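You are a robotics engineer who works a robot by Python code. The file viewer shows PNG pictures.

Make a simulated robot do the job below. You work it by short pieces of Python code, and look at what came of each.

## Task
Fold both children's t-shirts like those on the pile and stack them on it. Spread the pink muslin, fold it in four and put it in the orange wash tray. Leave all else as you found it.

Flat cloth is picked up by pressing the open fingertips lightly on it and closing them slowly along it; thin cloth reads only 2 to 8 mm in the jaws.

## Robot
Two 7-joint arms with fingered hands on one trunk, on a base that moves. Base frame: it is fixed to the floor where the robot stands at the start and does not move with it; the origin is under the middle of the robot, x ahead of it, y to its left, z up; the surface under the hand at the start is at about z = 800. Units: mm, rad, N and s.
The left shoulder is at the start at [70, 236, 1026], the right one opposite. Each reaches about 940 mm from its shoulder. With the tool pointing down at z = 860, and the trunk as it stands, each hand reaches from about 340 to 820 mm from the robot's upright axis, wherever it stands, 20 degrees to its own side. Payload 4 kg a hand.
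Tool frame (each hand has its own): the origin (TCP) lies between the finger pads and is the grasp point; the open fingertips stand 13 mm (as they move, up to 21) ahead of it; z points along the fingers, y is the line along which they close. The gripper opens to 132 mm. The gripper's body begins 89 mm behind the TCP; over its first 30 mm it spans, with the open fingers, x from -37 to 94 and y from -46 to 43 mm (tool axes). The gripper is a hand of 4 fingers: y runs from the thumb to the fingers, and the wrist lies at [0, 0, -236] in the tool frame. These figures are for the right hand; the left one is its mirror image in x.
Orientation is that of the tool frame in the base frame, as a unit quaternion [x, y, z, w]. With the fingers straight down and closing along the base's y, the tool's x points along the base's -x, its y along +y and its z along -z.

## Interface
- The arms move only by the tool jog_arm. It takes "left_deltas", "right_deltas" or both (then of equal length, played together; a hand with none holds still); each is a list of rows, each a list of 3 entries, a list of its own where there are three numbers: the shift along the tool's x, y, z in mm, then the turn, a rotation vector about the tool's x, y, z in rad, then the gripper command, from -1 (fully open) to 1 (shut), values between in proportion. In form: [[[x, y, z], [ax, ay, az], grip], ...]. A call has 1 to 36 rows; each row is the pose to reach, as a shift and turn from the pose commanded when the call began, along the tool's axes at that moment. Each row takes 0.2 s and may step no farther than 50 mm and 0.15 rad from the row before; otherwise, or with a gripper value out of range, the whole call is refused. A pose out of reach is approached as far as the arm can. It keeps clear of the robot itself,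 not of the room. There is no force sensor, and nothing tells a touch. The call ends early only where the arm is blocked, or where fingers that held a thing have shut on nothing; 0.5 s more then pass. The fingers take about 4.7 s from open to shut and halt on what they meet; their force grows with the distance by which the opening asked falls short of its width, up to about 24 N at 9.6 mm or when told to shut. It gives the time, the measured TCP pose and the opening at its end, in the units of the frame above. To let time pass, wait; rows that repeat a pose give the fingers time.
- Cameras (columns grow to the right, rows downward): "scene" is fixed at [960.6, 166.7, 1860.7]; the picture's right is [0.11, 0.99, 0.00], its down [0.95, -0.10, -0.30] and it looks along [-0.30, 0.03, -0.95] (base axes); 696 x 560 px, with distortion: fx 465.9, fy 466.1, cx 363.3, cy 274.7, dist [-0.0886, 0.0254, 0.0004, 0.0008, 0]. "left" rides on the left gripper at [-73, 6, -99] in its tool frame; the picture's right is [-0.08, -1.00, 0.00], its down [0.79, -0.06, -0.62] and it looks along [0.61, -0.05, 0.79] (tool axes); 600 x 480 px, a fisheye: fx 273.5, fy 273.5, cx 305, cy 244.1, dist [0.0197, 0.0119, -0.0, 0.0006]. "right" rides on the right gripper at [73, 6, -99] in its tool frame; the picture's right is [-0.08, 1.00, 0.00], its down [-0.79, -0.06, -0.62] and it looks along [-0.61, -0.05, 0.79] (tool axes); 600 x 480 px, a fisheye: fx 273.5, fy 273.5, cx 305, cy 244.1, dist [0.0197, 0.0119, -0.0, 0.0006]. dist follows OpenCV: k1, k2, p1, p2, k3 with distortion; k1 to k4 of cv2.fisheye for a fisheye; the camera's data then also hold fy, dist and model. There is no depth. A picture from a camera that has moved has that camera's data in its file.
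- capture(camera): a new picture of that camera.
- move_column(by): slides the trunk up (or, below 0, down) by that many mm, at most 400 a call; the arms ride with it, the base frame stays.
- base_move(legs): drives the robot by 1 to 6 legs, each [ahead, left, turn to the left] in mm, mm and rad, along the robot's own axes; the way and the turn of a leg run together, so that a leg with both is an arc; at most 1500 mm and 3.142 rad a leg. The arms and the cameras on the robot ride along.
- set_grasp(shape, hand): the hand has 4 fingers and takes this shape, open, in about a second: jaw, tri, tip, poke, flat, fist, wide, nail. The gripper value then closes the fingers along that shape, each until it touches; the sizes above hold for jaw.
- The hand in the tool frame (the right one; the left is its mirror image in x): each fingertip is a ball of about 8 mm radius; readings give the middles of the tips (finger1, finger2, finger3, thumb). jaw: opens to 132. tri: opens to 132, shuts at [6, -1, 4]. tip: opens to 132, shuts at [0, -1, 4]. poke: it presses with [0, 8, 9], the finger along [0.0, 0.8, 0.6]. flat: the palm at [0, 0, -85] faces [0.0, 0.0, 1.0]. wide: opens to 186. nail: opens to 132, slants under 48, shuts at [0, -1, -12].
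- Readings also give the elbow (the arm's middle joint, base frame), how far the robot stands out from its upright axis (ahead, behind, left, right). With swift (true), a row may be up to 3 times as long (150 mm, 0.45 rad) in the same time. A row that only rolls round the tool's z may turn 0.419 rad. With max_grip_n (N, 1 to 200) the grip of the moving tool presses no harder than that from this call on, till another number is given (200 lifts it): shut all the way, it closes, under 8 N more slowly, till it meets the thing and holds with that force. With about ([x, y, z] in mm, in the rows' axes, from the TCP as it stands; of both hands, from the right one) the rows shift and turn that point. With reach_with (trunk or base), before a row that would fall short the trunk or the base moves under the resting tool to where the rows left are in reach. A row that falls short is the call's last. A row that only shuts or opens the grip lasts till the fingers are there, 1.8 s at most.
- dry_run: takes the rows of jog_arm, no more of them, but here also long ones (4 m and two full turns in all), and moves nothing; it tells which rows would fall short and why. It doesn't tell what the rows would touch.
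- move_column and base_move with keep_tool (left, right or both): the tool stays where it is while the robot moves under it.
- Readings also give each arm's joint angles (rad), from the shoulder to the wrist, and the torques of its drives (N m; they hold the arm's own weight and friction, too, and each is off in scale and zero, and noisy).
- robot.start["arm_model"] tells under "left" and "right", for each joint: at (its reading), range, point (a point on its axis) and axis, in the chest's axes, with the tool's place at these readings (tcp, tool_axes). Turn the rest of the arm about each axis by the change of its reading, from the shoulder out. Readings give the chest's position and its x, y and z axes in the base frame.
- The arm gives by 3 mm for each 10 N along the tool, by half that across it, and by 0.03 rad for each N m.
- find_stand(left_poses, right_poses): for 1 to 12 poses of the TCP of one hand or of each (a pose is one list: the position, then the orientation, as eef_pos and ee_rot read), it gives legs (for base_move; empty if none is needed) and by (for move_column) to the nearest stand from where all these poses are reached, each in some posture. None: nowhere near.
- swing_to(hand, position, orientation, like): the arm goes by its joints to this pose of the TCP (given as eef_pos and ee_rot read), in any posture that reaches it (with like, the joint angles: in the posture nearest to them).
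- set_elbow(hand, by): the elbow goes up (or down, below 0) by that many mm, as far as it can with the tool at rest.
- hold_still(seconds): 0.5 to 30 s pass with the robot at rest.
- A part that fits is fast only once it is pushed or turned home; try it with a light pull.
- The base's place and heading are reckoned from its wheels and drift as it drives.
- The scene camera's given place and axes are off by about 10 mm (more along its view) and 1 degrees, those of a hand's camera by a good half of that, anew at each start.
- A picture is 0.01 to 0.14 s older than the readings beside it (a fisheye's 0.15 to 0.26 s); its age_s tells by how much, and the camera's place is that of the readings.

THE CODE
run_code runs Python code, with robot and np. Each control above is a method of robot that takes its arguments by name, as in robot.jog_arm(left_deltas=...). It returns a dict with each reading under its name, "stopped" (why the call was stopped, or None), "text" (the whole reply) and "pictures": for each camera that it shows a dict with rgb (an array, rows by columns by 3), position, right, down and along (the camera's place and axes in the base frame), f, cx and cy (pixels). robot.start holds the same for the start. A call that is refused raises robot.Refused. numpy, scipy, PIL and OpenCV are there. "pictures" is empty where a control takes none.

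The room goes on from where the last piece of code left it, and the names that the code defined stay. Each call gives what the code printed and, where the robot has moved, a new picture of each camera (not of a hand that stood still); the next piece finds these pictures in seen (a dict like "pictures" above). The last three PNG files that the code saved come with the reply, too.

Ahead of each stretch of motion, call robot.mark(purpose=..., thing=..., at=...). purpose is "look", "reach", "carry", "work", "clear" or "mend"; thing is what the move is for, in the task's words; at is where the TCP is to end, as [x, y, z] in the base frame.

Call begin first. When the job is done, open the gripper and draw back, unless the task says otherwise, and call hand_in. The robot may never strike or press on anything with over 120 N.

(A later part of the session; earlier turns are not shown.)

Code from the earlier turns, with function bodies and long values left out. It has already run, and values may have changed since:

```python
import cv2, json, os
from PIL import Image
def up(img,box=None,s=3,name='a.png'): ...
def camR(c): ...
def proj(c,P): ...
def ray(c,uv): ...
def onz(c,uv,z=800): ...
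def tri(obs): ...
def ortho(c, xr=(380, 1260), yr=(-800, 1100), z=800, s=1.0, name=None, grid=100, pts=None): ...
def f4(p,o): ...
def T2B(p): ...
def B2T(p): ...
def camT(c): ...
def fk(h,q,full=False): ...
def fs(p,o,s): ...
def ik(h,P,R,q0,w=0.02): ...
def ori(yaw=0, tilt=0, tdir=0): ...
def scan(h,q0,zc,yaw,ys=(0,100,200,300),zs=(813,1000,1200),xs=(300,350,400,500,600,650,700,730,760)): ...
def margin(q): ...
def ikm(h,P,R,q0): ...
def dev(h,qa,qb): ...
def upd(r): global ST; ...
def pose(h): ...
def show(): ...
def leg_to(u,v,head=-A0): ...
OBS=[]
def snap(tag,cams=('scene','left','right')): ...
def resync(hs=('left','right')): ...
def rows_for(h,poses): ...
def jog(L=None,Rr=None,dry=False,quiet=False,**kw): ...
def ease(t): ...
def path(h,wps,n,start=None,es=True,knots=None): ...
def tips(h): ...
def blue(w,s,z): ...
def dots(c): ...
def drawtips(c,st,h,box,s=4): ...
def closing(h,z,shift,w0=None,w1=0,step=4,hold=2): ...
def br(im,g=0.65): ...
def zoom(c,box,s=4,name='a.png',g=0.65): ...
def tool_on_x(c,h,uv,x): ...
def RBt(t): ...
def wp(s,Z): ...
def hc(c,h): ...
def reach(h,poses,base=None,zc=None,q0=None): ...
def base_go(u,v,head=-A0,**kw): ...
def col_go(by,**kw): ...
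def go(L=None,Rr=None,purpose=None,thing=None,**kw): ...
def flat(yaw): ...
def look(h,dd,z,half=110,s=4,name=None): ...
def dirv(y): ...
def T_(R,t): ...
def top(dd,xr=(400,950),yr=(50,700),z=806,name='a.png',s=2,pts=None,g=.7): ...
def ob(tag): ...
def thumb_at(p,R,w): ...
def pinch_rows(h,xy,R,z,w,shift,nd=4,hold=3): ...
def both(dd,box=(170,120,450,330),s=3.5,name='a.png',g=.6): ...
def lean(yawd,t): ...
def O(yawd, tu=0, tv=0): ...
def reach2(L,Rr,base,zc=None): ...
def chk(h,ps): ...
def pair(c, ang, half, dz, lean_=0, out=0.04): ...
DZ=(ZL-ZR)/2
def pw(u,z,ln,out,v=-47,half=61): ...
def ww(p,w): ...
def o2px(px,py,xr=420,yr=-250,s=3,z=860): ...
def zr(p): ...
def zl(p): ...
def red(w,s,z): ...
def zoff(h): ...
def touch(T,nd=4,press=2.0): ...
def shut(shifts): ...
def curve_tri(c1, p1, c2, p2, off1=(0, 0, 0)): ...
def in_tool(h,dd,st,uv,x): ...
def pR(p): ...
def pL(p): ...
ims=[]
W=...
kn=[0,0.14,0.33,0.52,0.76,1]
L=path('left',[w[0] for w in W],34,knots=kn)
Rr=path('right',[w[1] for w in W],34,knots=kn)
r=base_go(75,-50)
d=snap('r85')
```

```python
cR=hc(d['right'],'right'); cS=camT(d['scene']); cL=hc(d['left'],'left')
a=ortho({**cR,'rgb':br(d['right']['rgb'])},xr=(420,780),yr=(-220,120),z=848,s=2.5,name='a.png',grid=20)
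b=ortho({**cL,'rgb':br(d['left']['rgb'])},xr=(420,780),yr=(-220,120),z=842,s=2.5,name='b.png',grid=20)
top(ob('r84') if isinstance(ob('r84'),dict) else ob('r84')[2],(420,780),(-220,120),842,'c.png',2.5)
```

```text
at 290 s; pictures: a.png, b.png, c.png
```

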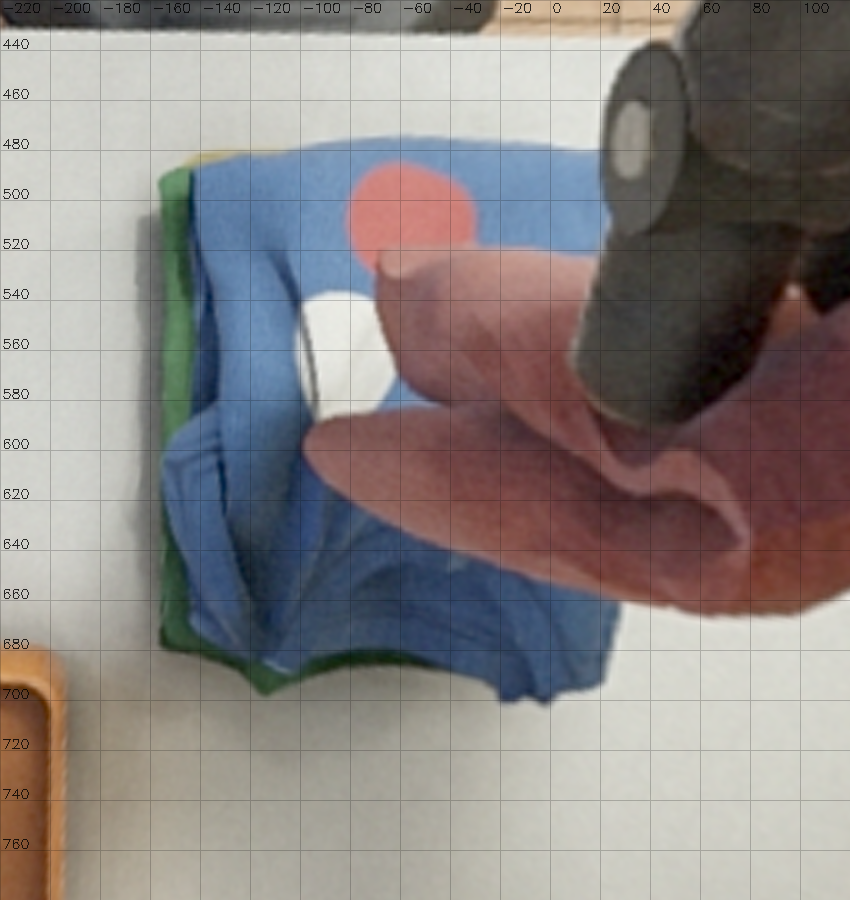

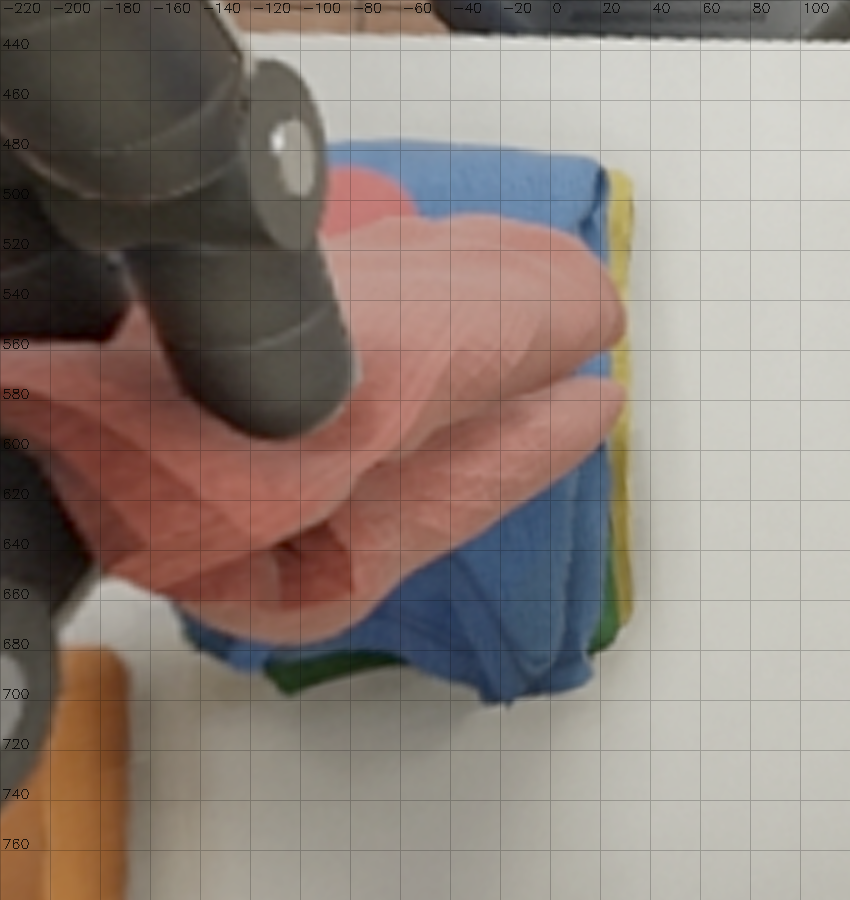

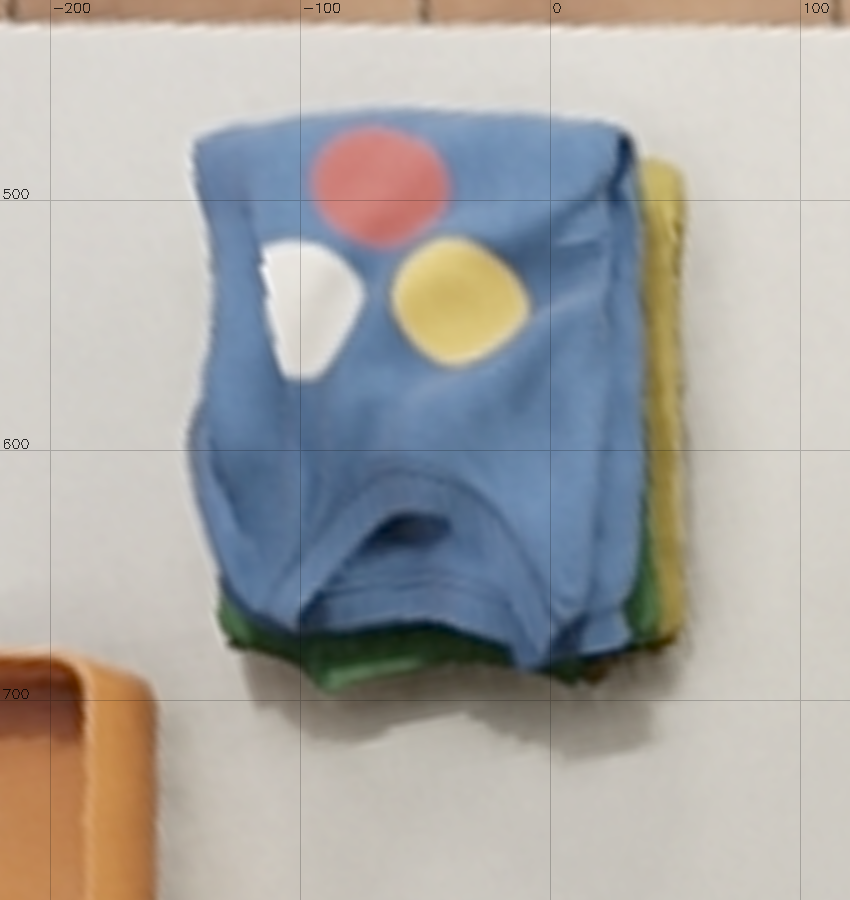

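```python
V=-66
W=[pw(670,1130,0.1,0.06,-52,60),pw(738,1070,0.2,0.07,V,60),pw(742,1018,0.25,0.08,V,60),pw(690,1018,0.32,0.09,V,60)]
reach2([w[0] for w in W],[w[1] for w in W],(73,-40))
L=path('left',[w[0] for w in W],20); Rr=path('right',[w[1] for w in W],20)
r=go(L,Rr,'carry','red t-shirt')
d=snap('r86')
zoom(d['scene'],(60,160,280,360),5,'a.png',.7)
Image.fromarray(np.hstack([br(d['left']['rgb'],.65),br(d['right']['rgb'],.65)])).resize((1800,720),Image.BICUBIC).save('b.png')
```

```text
left e0.0 m0.34 j7 -0.3 right e0.0 m0.33 j7 -0.4 gap 118.0
 left e0.0 m0.34 j7 -0.4 right e0.0 m0.33 j7 -0.5 gap 127.0
 left e0.0 m0.36 j7 -0.4 right e0.0 m0.35 j7 -0.4 gap 130.0
 left e0.0 m0.38 j7 -0.2 right e0.0 m0.37 j7 -0.3 gap 131.0
left [ 690.3   -7.3 1014.1] off [ 0.3 -1.3 -0.2] [-0.002  0.002 -0.001] w 5.3 q [ 2.17  0.23 -2.14  1.68 -0.95  0.22 -0.11] tq [18.7  1.6  8.2 -6.3 -0.  -0.2 -0.1]
right [ 689.4 -126.1 1022.5] off [-0.6 -0.1  0.9] [ 0.005 -0.004 -0.004] w 5.9 q [ 2.2   0.38 -2.16  1.76 -0.96  0.2  -0.18] tq [19.1 -0.6  7.2 -4.1  0.  -0.3 -0. ]
at 296 s; pictures: scene, right, left, a.png, b.png
```

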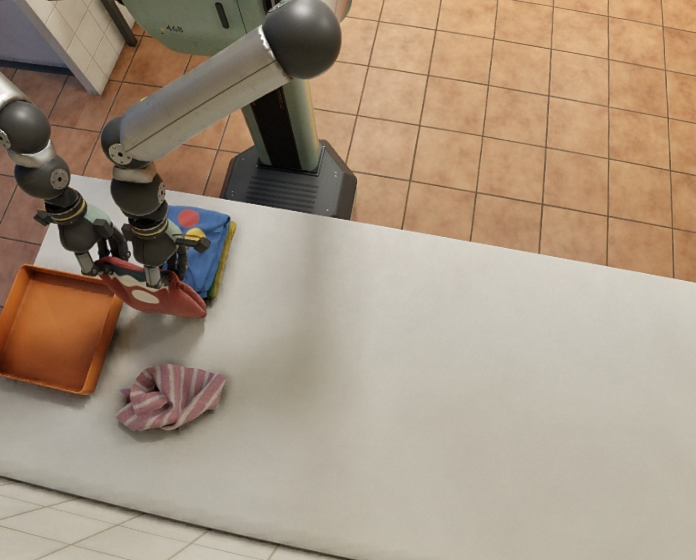

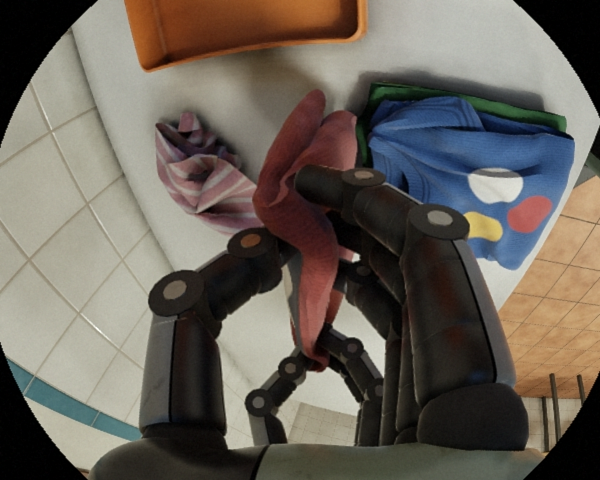

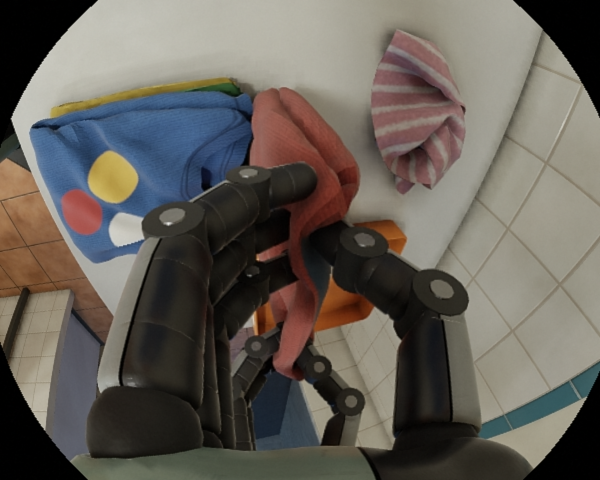

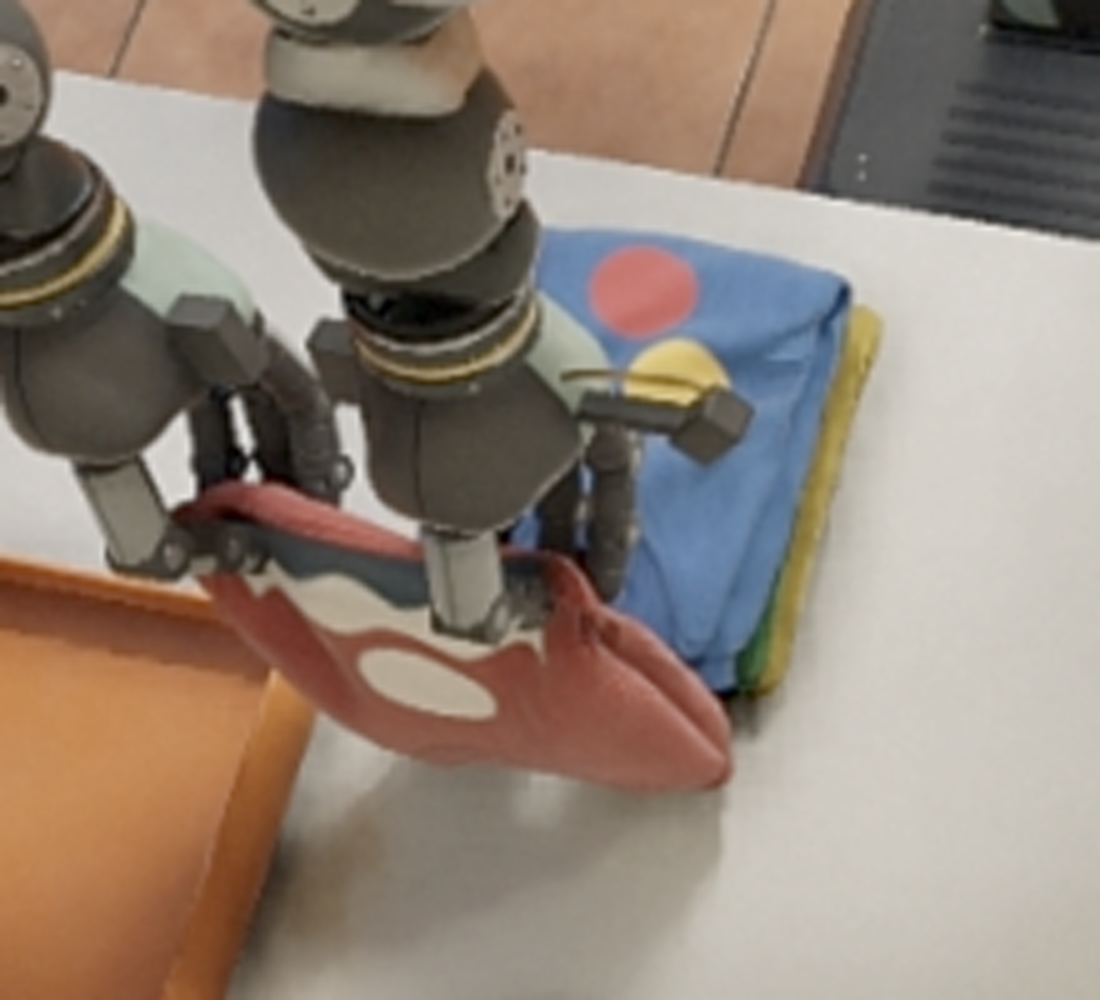

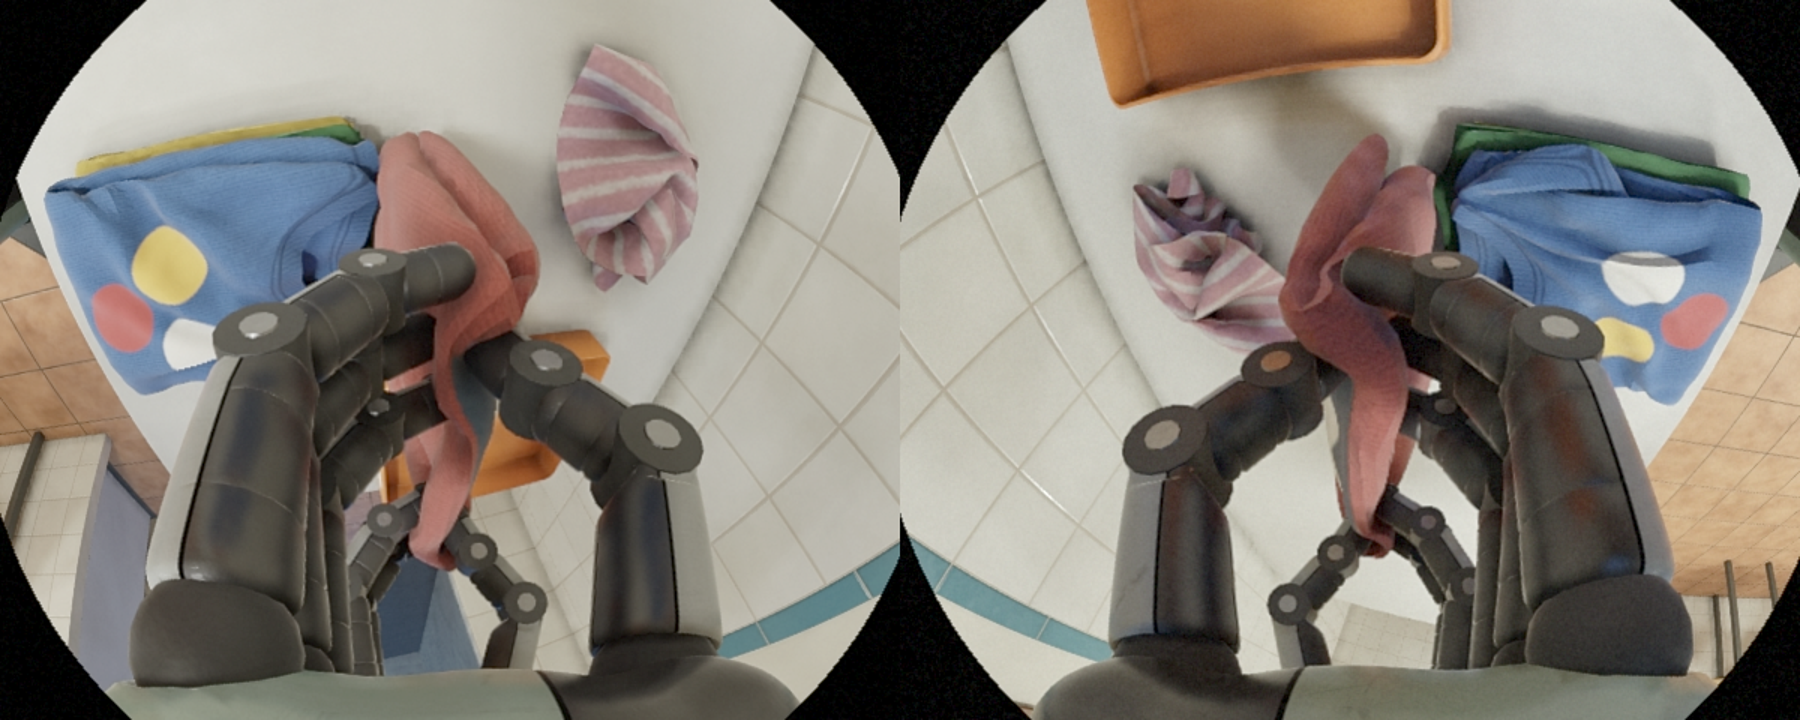

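```python
W=[pw(630,1012,0.42,0.11,V,60),pw(572,980,0.55,0.13,V,60)]
L=path('left',[w[0] for w in W],9,es=False); Rr=path('right',[w[1] for w in W],9,es=False)
r=go(L,Rr,'carry','red t-shirt')
d=snap('r87')
zoom(d['scene'],(60,140,280,340),5,'a.png',.7)
Image.fromarray(np.hstack([br(d['left']['rgb'],.65),br(d['right']['rgb'],.65)])).resize((1800,720),Image.BICUBIC).save('b.png')
```

```text
left [571.9  -8.1 976.9] off [-0.1 -2.1  0.5] [-0.007  0.006  0.004] w 5.3 q [ 2.2   0.26 -2.11  2.26 -0.98 -0.3   0.35] tq [14.6  1.8  7.6 -4.  -0.4 -0.3 -0.1]
right [ 570.9 -126.3  984.2] off [-1.1 -0.3  0.5] [ 0.004 -0.003  0.   ] w 5.9 q [ 2.24  0.44 -2.17  2.36 -0.97 -0.33  0.24] tq [15.1 -0.2  5.7 -2.6 -0.2 -0.4 -0. ]
at 298 s; pictures: scene, right, left, a.png, b.png
```

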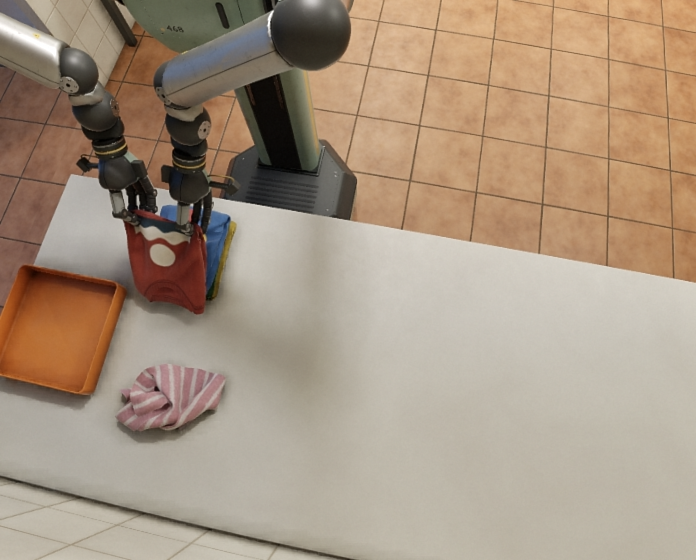

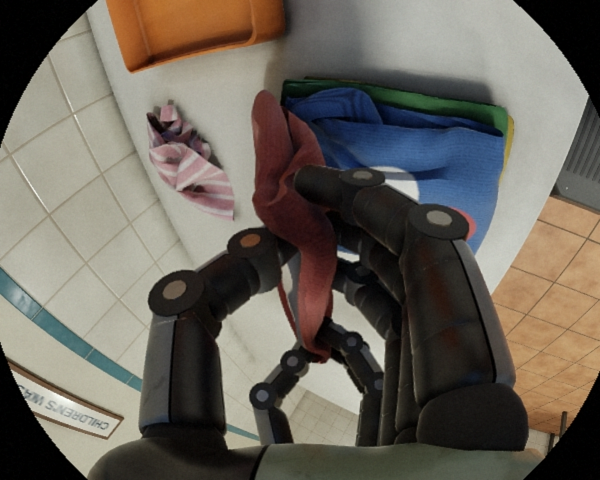

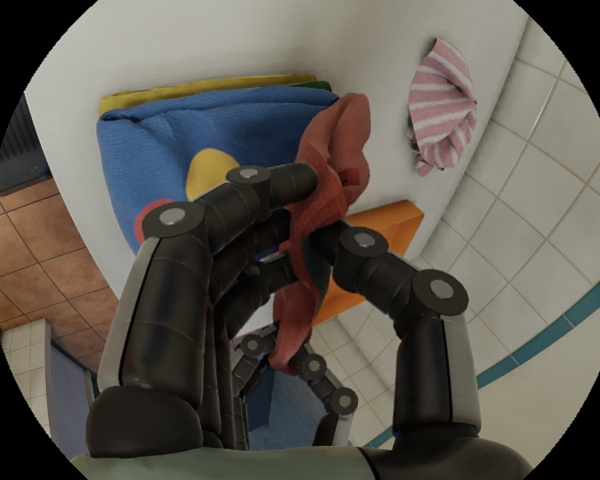

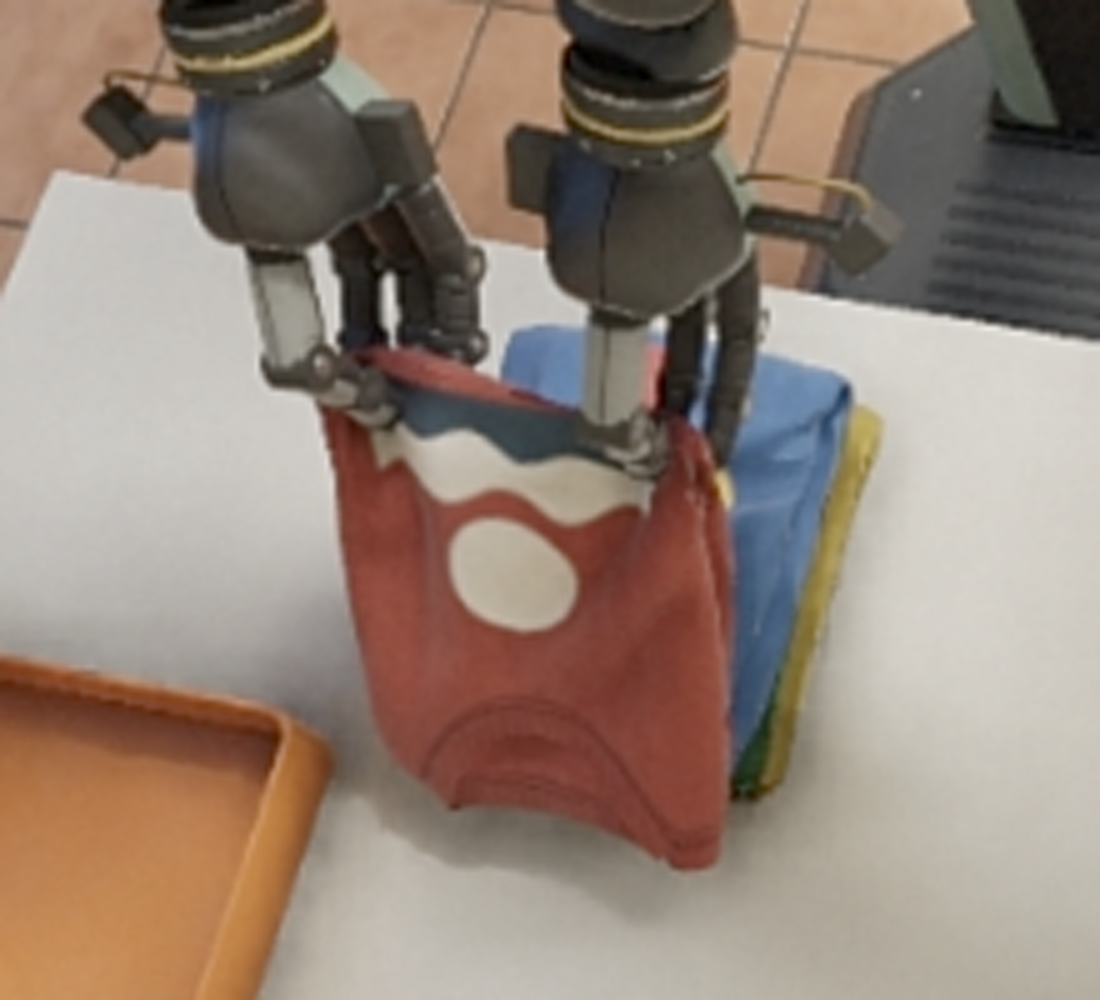

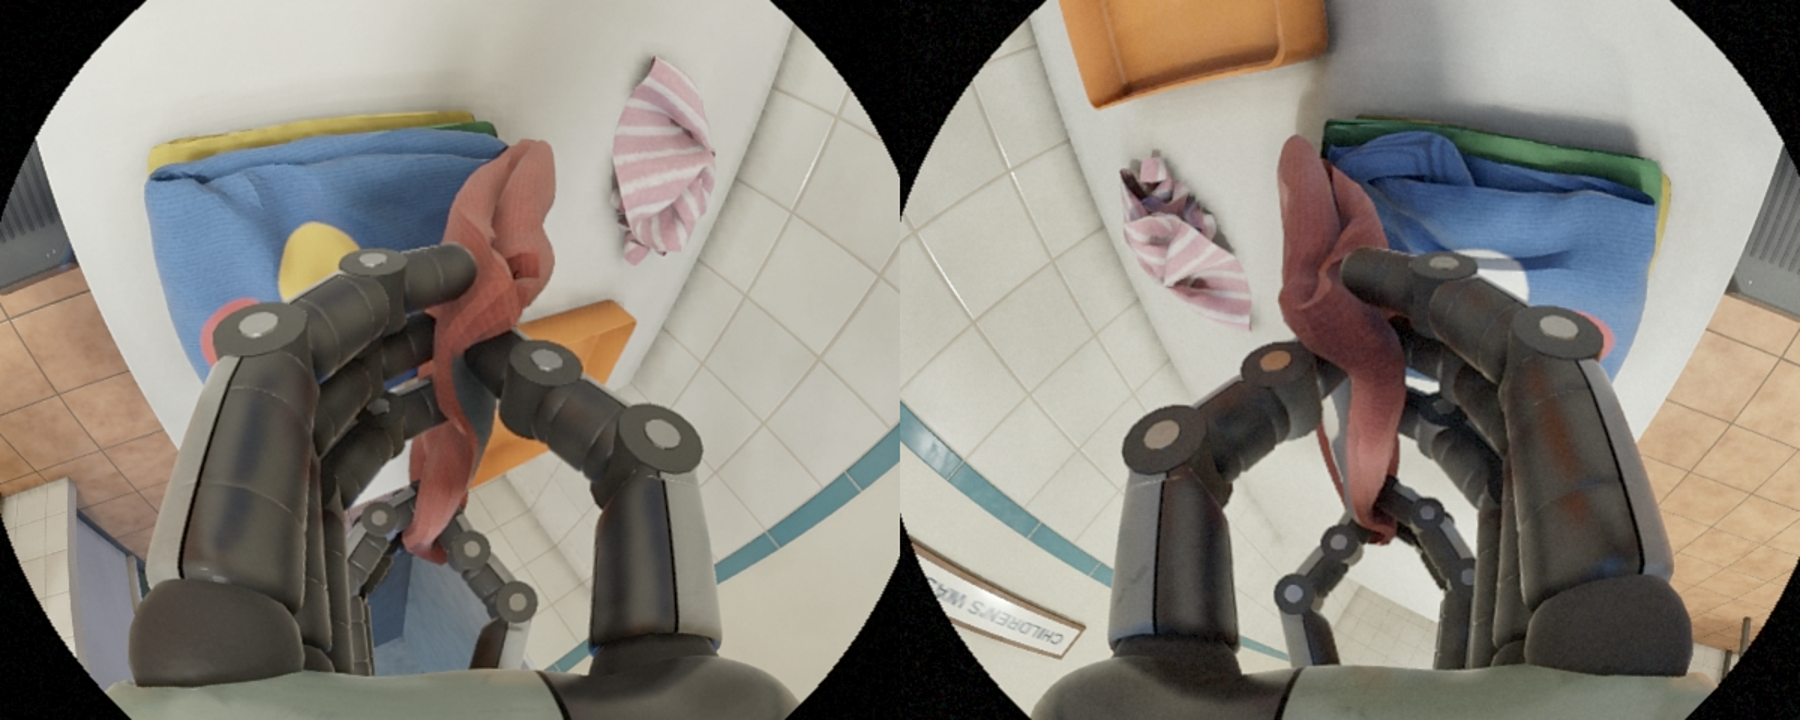

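```python
W=[pw(530,948,0.65,0.15,V+2,60),pw(508,914,0.7,0.16,V+3,60)]
L=path('left',[w[0] for w in W],9); Rr=path('right',[w[1] for w in W],9)
r=go(L,Rr,'carry','red t-shirt')
d=snap('r88')
top(d,(420,780),(-220,120),890,'a.png',2.5)
Image.fromarray(np.hstack([br(d['left']['rgb'],.65),br(d['right']['rgb'],.65)])).resize((1800,720),Image.BICUBIC).save('b.png')
```

```text
right hand would fall short: row 7, 8, 9 (row 7: joint 4, 5 at its end (1 is at the shoulder); short by 12.0 mm and 0.017 rad; the last pose is in reach with the trunk moved by 50.0 mm; with reach_with the robot looks for a place from which the rows are in reach)
left fingertips at the last pose, as now bent (base frame): [[490.0, -129.0, 899.0], [478.0, -150.0, 897.0], [475.0, -171.0, 906.0], [492.0, -152.0, 914.0]]
right fingertips at the last pose, as now bent (base frame): [[445.0, -283.0, 909.0], [445.0, -258.0, 904.0], [454.0, -238.0, 913.0], [459.0, -264.0, 922.0]]
Traceback (most recent call last):
  File "code110", line 3, in <module>
    r=go(L,Rr,'carry','red t-shirt')
  File "code30", line 17, in go
    if 'every row is in reach' not in r['text']: print(r['text']); raise RuntimeError('not in reach')
                                                                   ^^^^^^^^^^^^^^^^^^^^^^^^^^^^^^^^^^
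RuntimeError: not in reach
at 301 s; pictures: scene
```

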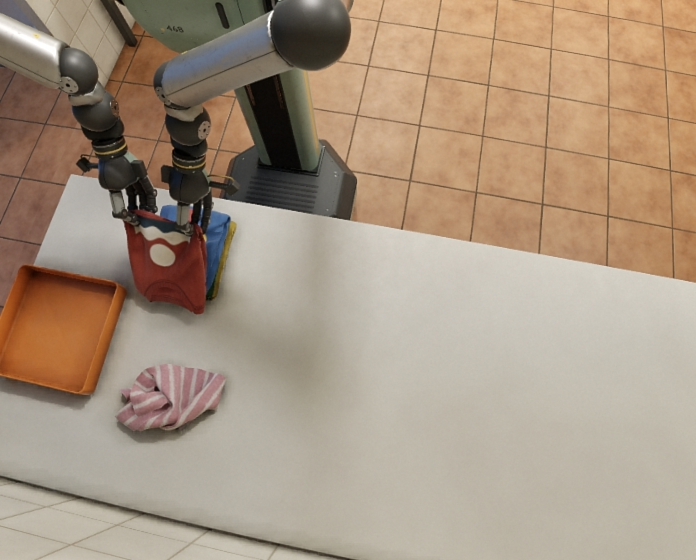

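```python
for ln,o in [(0.55,0.16),(0.5,0.16),(0.55,0.25),(0.6,0.25)]:
    print(ln,o); W=[pw(530,948,ln,o,V+2,60),pw(508,914,ln,o,V+3,60),pw(480,925,ln-0.1,o,V+3,62),pw(470,980,ln-0.3,o,V+3,70)]
    reach2([w[0] for w in W],[w[1] for w in W],(73,-40))
```

```text
0.55 0.16
 left e0.0 m0.16 j7 0.4 right e0.0 m0.08 j7 0.3 gap 138.0
 left e0.0 m0.13 j7 0.5 right e0.0 m0.05 j7 0.4 gap 138.0
 left e0.0 m0.08 j7 0.5 right e2.5 m0.02 j7 0.4 gap 142.0
 left e0.0 m0.12 j7 0.4 right e0.0 m0.06 j7 0.3 gap 159.0
0.5 0.16
 left e0.0 m0.19 j7 0.4 right e0.0 m0.11 j7 0.2 gap 139.0
 left e0.0 m0.15 j7 0.4 right e0.0 m0.08 j7 0.3 gap 139.0
 left e0.0 m0.11 j7 0.5 right e0.0 m0.03 j7 0.3 gap 143.0
 left e0.0 m0.16 j7 0.3 right e0.0 m0.09 j7 0.2 gap 159.0
0.55 0.25
 left e0.0 m0.13 j7 0.3 right e0.0 m0.06 j7 0.2 gap 148.0
 left e0.0 m0.11 j7 0.4 right e0.0 m0.04 j7 0.2 gap 148.0
 left e0.0 m0.05 j7 0.4 right e7.7 m0.02 j7 0.2 gap 150.0
 left e0.0 m0.09 j7 0.3 right e0.0 m0.03 j7 0.2 gap 170.0
0.6 0.25
 left e0.0 m0.11 j7 0.4 right e0.0 m0.04 j7 0.2 gap 148.0
 left e0.0 m0.09 j7 0.4 right e0.2 m0.02 j7 0.2 gap 148.0
 left e0.0 m0.03 j7 0.5 right e14.2 m0.02 j7 0.2 gap 148.0
 left e0.0 m0.06 j7 0.3 right e3.4 m0.02 j7 0.2 gap 168.0
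at 301 s; pictures: none, as the robot has not moved
```

```python
W=[pw(532,950,0.56,0.11,V+2,60),pw(509,914,0.56,0.09,V+3,60)]
L=path('left',[w[0] for w in W],8); Rr=path('right',[w[1] for w in W],8)
r=go(L,Rr,'carry','red t-shirt')
d=snap('r88')
top(d,(420,780),(-220,120),890,'a.png',2.5)
Image.fromarray(np.hstack([br(d['left']['rgb'],.65),br(d['right']['rgb'],.65)])).resize((1800,720),Image.BICUBIC).save('b.png')
```

```text
left [509.2  -5.5 910.5] off [ 0.2 -2.5  0.1] [-0.007  0.005  0.001] w 5.3 q [ 2.09  0.05 -2.17  2.37 -1.07 -0.5   0.66] tq [14.9  2.7  6.9 -1.8 -0.7 -0.1 -0.1]
right [ 508.8 -122.5  917.4] off [-0.2  0.5 -0.2] [ 0.009 -0.002  0.002] w 5.3 q [ 2.12  0.21 -2.23  2.48 -1.05 -0.57  0.57] tq [14.7  0.6  4.5 -0.4 -0.6 -0.3  0. ]
at 305 s; pictures: scene, right, left, a.png, b.png
```

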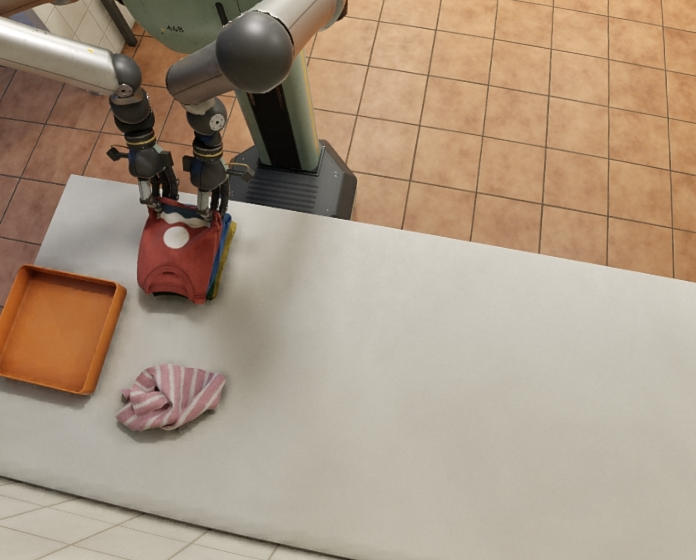

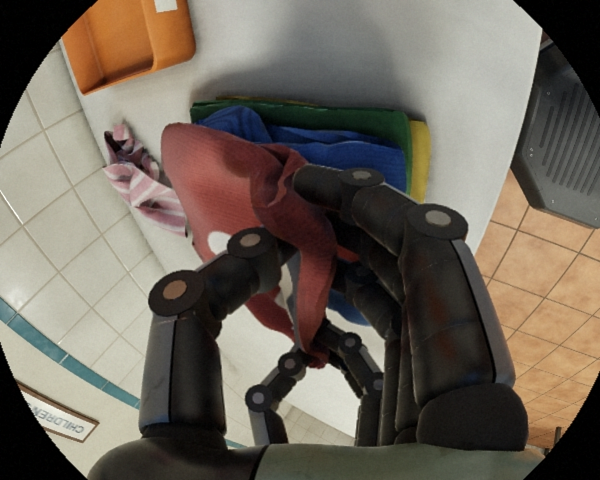

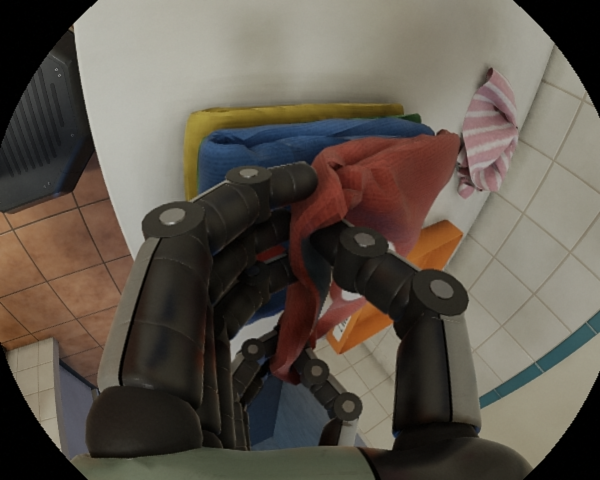

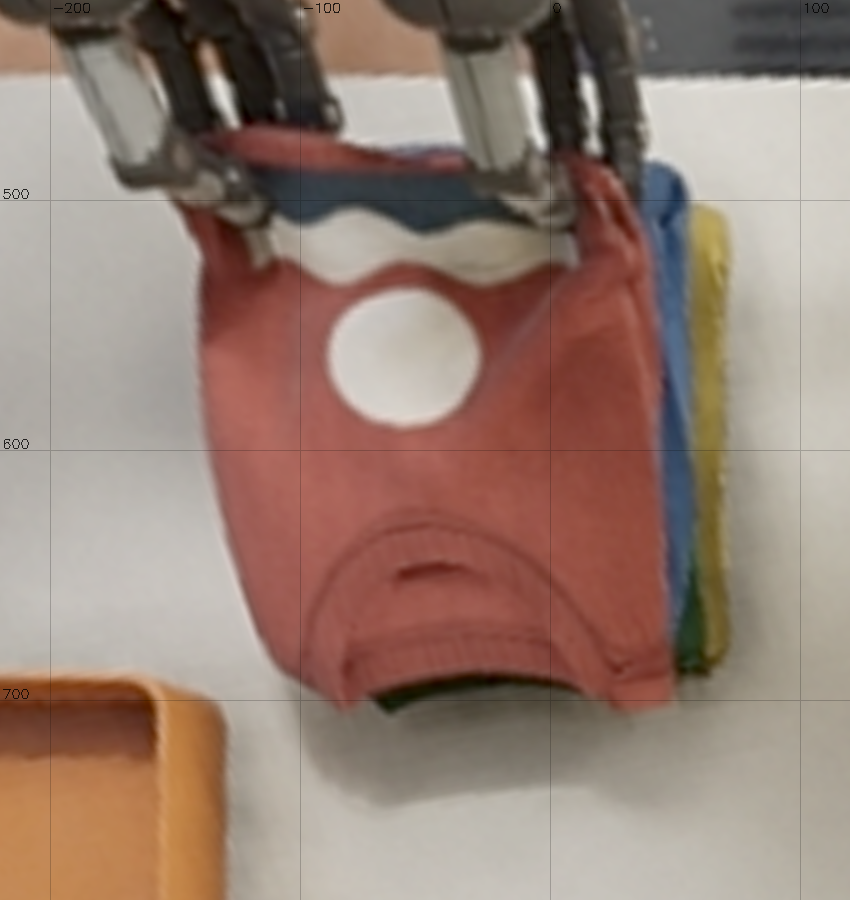

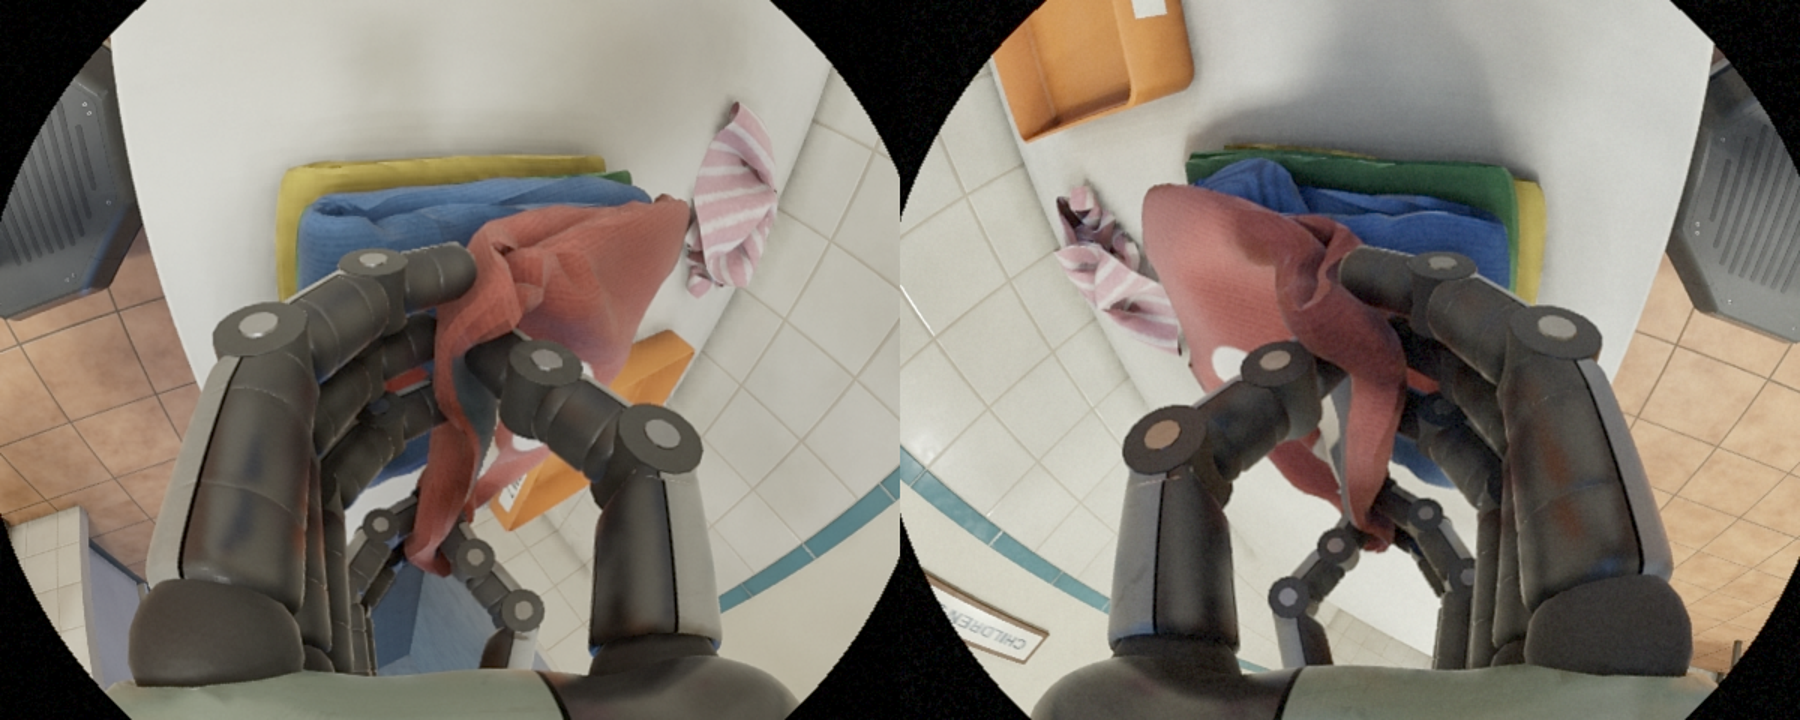

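```python
p0=pw(509,914,0.56,0.09,V+3,60)
W1=ww(pw(506,917,0.5,0.09,V+3,60),34)
L=path('left',[W1[0]],7,es=False); Rr=path('right',[W1[1]],7,es=False)
W=[ww(pw(490,928,0.4,0.08,V+3,62),40),ww(pw(482,965,0.28,0.07,V+3,68),42),ww(pw(495,1010,0.15,0.06,V+10,80),42)]
L+=path('left',[w[0] for w in W],10,start=L[-1]); Rr+=path('right',[w[1] for w in W],10,start=Rr[-1])
r=go(L,Rr,'clear','red t-shirt')
d=snap('r89')
top(d,(420,780),(-220,120),890,'a.png',2.5)
Image.fromarray(np.hstack([br(d['left']['rgb'],.65),br(d['right']['rgb'],.65)])).resize((1800,720),Image.BICUBIC).save('b.png')
```

```text
left [ 495.1   22.  1006.8] off [ 0.1 -2.   0.4] [-0.01  -0.     0.004] w 40.9 q [ 2.29  0.4  -2.02  2.26 -1.01  0.26  0.26] tq [14.3 -0.3  7.6 -4.9 -0.  -0.  -0. ]
right [ 494.  -136.3 1014.4] off [-1.  -0.3  0.8] [ 0.004 -0.005 -0.001] w 40.3 q [ 2.35  0.5  -2.07  2.32 -1.01  0.27  0.22] tq [14.2 -1.6  6.6 -3.6  0.   0.  -0. ]
at 311 s; pictures: scene, right, left, a.png, b.png
```

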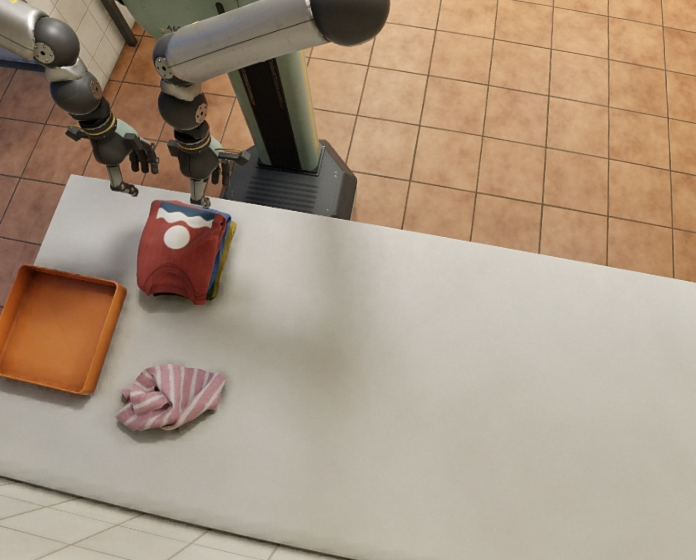

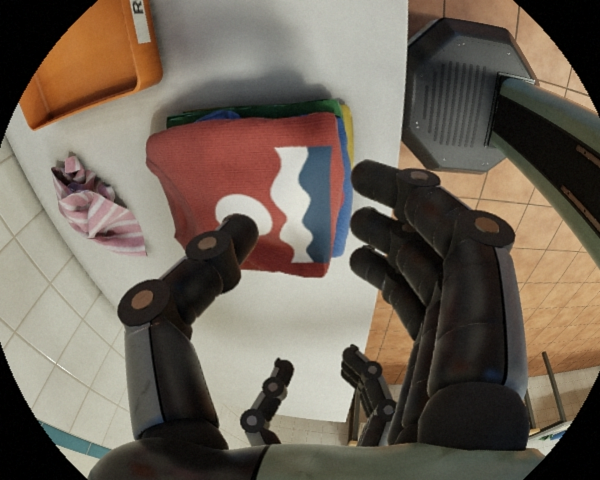

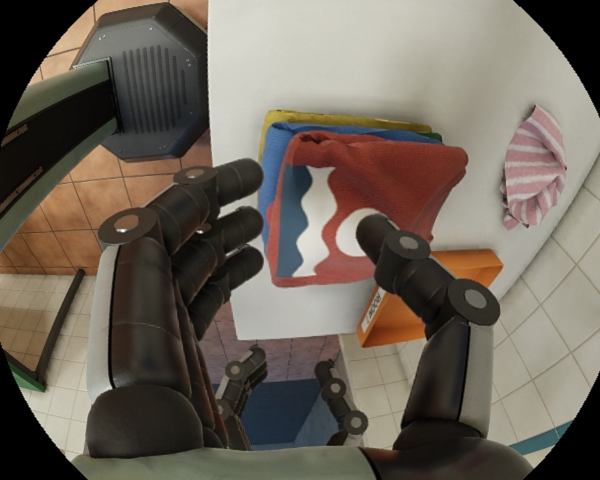

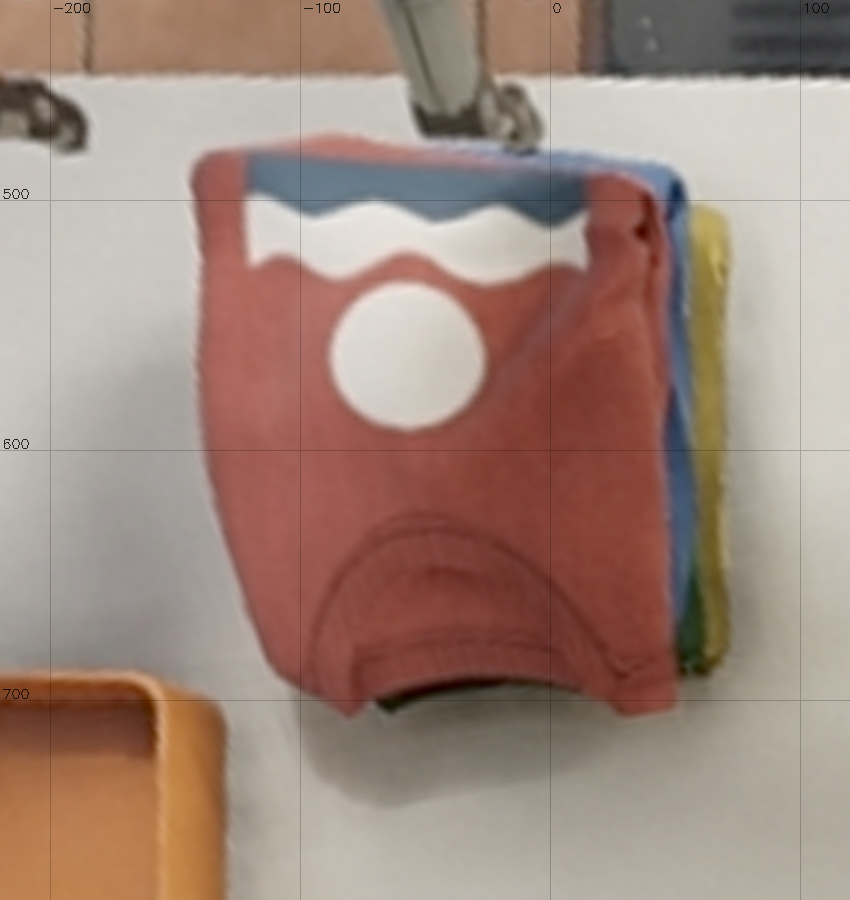

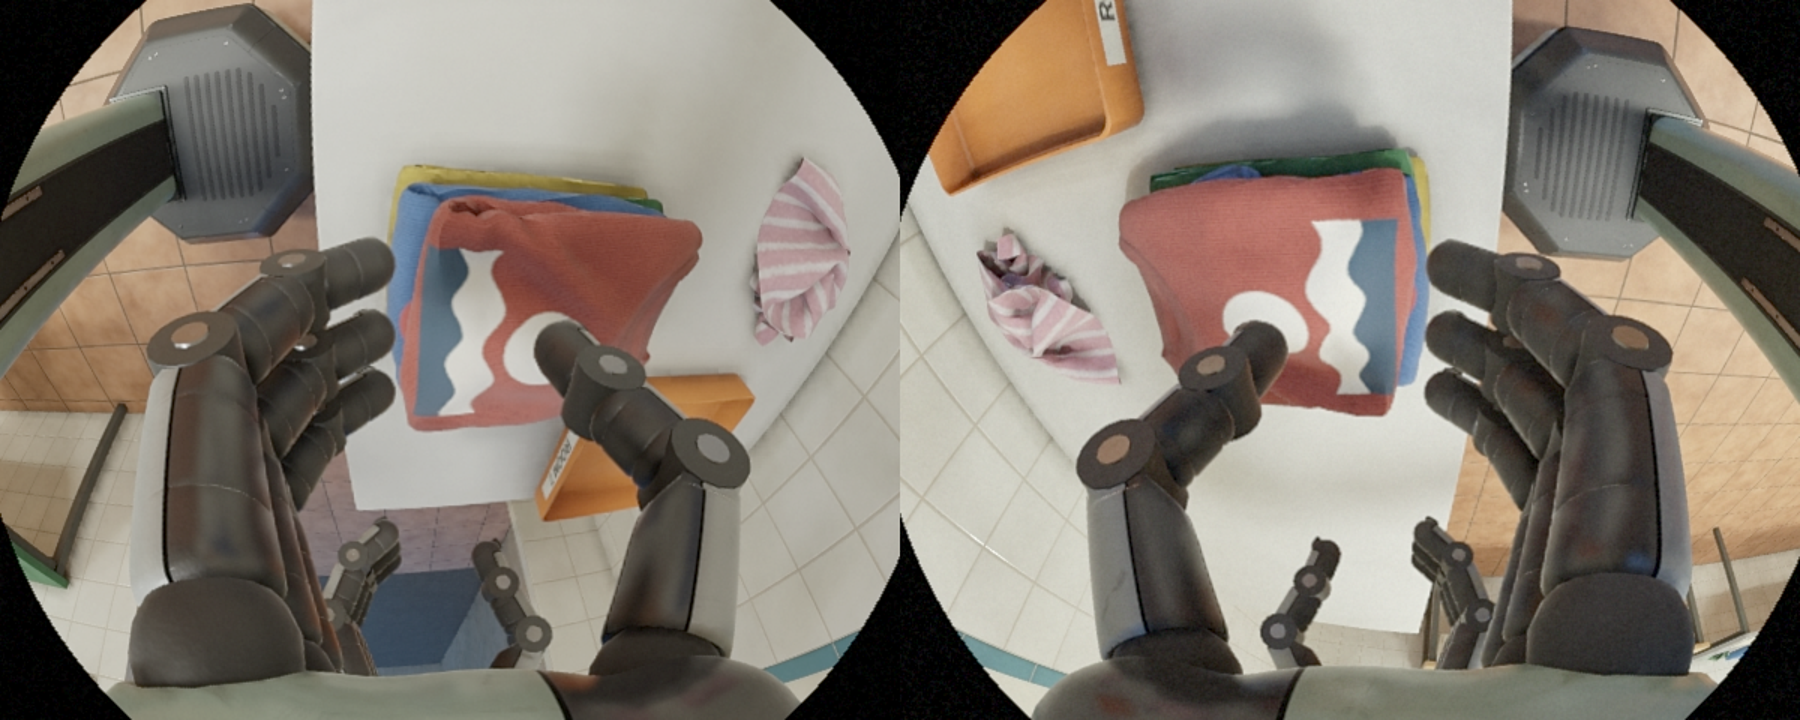

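```python
cR=hc(d['right'],'right'); cS=camT(d['scene']); cL=hc(d['left'],'left')
f=lambda p,o=0: [[(p[0]-o)/1.5-0.17,p[1]/1.5-0.17]]
print('print corner R',tri([(cL,f((417,416))),(cR,f((1396,219),900))]))
print('print corner L',tri([(cL,f((440,249))),(cR,f((1388,394),900))]))
print('white corner R',tri([(cL,f((472,413))),(cR,f((1312,221),900))]))
print('white corner L',tri([(cL,f((503,251))),(cR,f((1337,393),900))]))
ims=[]
for tag,h,box in [('r86','left',(350,15,490,205)),('r86','right',(135,90,275,250)),('r85','left',(430,70,560,220)),('r85','right',(65,95,190,230)),('r87','right',(130,90,250,230)),('b27','right',(50,135,210,290))]:
    o=[o for o in OBS if o[0]==tag][-1][2]
    ims.append(ortho({**hc(o[h],h),'rgb':br(o[h]['rgb'],.8)},xr=(800,1040),yr=(-160,140),z=825,s=2))
Image.fromarray(np.vstack([np.hstack(ims[:3]),np.hstack(ims[3:])])).save('a.png')
top(d,(800,1040),(-140,160),825,'b.png',4,g=.9)
```

```text
print corner R (array([ 491.49967351, -131.42889748,  899.58666244]), [1.0, 1.0])
print corner L (array([501.05899032,   2.50097248, 898.58899245]), [0.9, 0.9])
white corner R (array([ 535.38975826, -131.656156  ,  899.72824399]), [1.3, 1.3])
white corner L (array([537.50708116,   2.49282848, 899.91372494]), [0.6, 0.6])
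at 311 s; pictures: a.png, b.png
```

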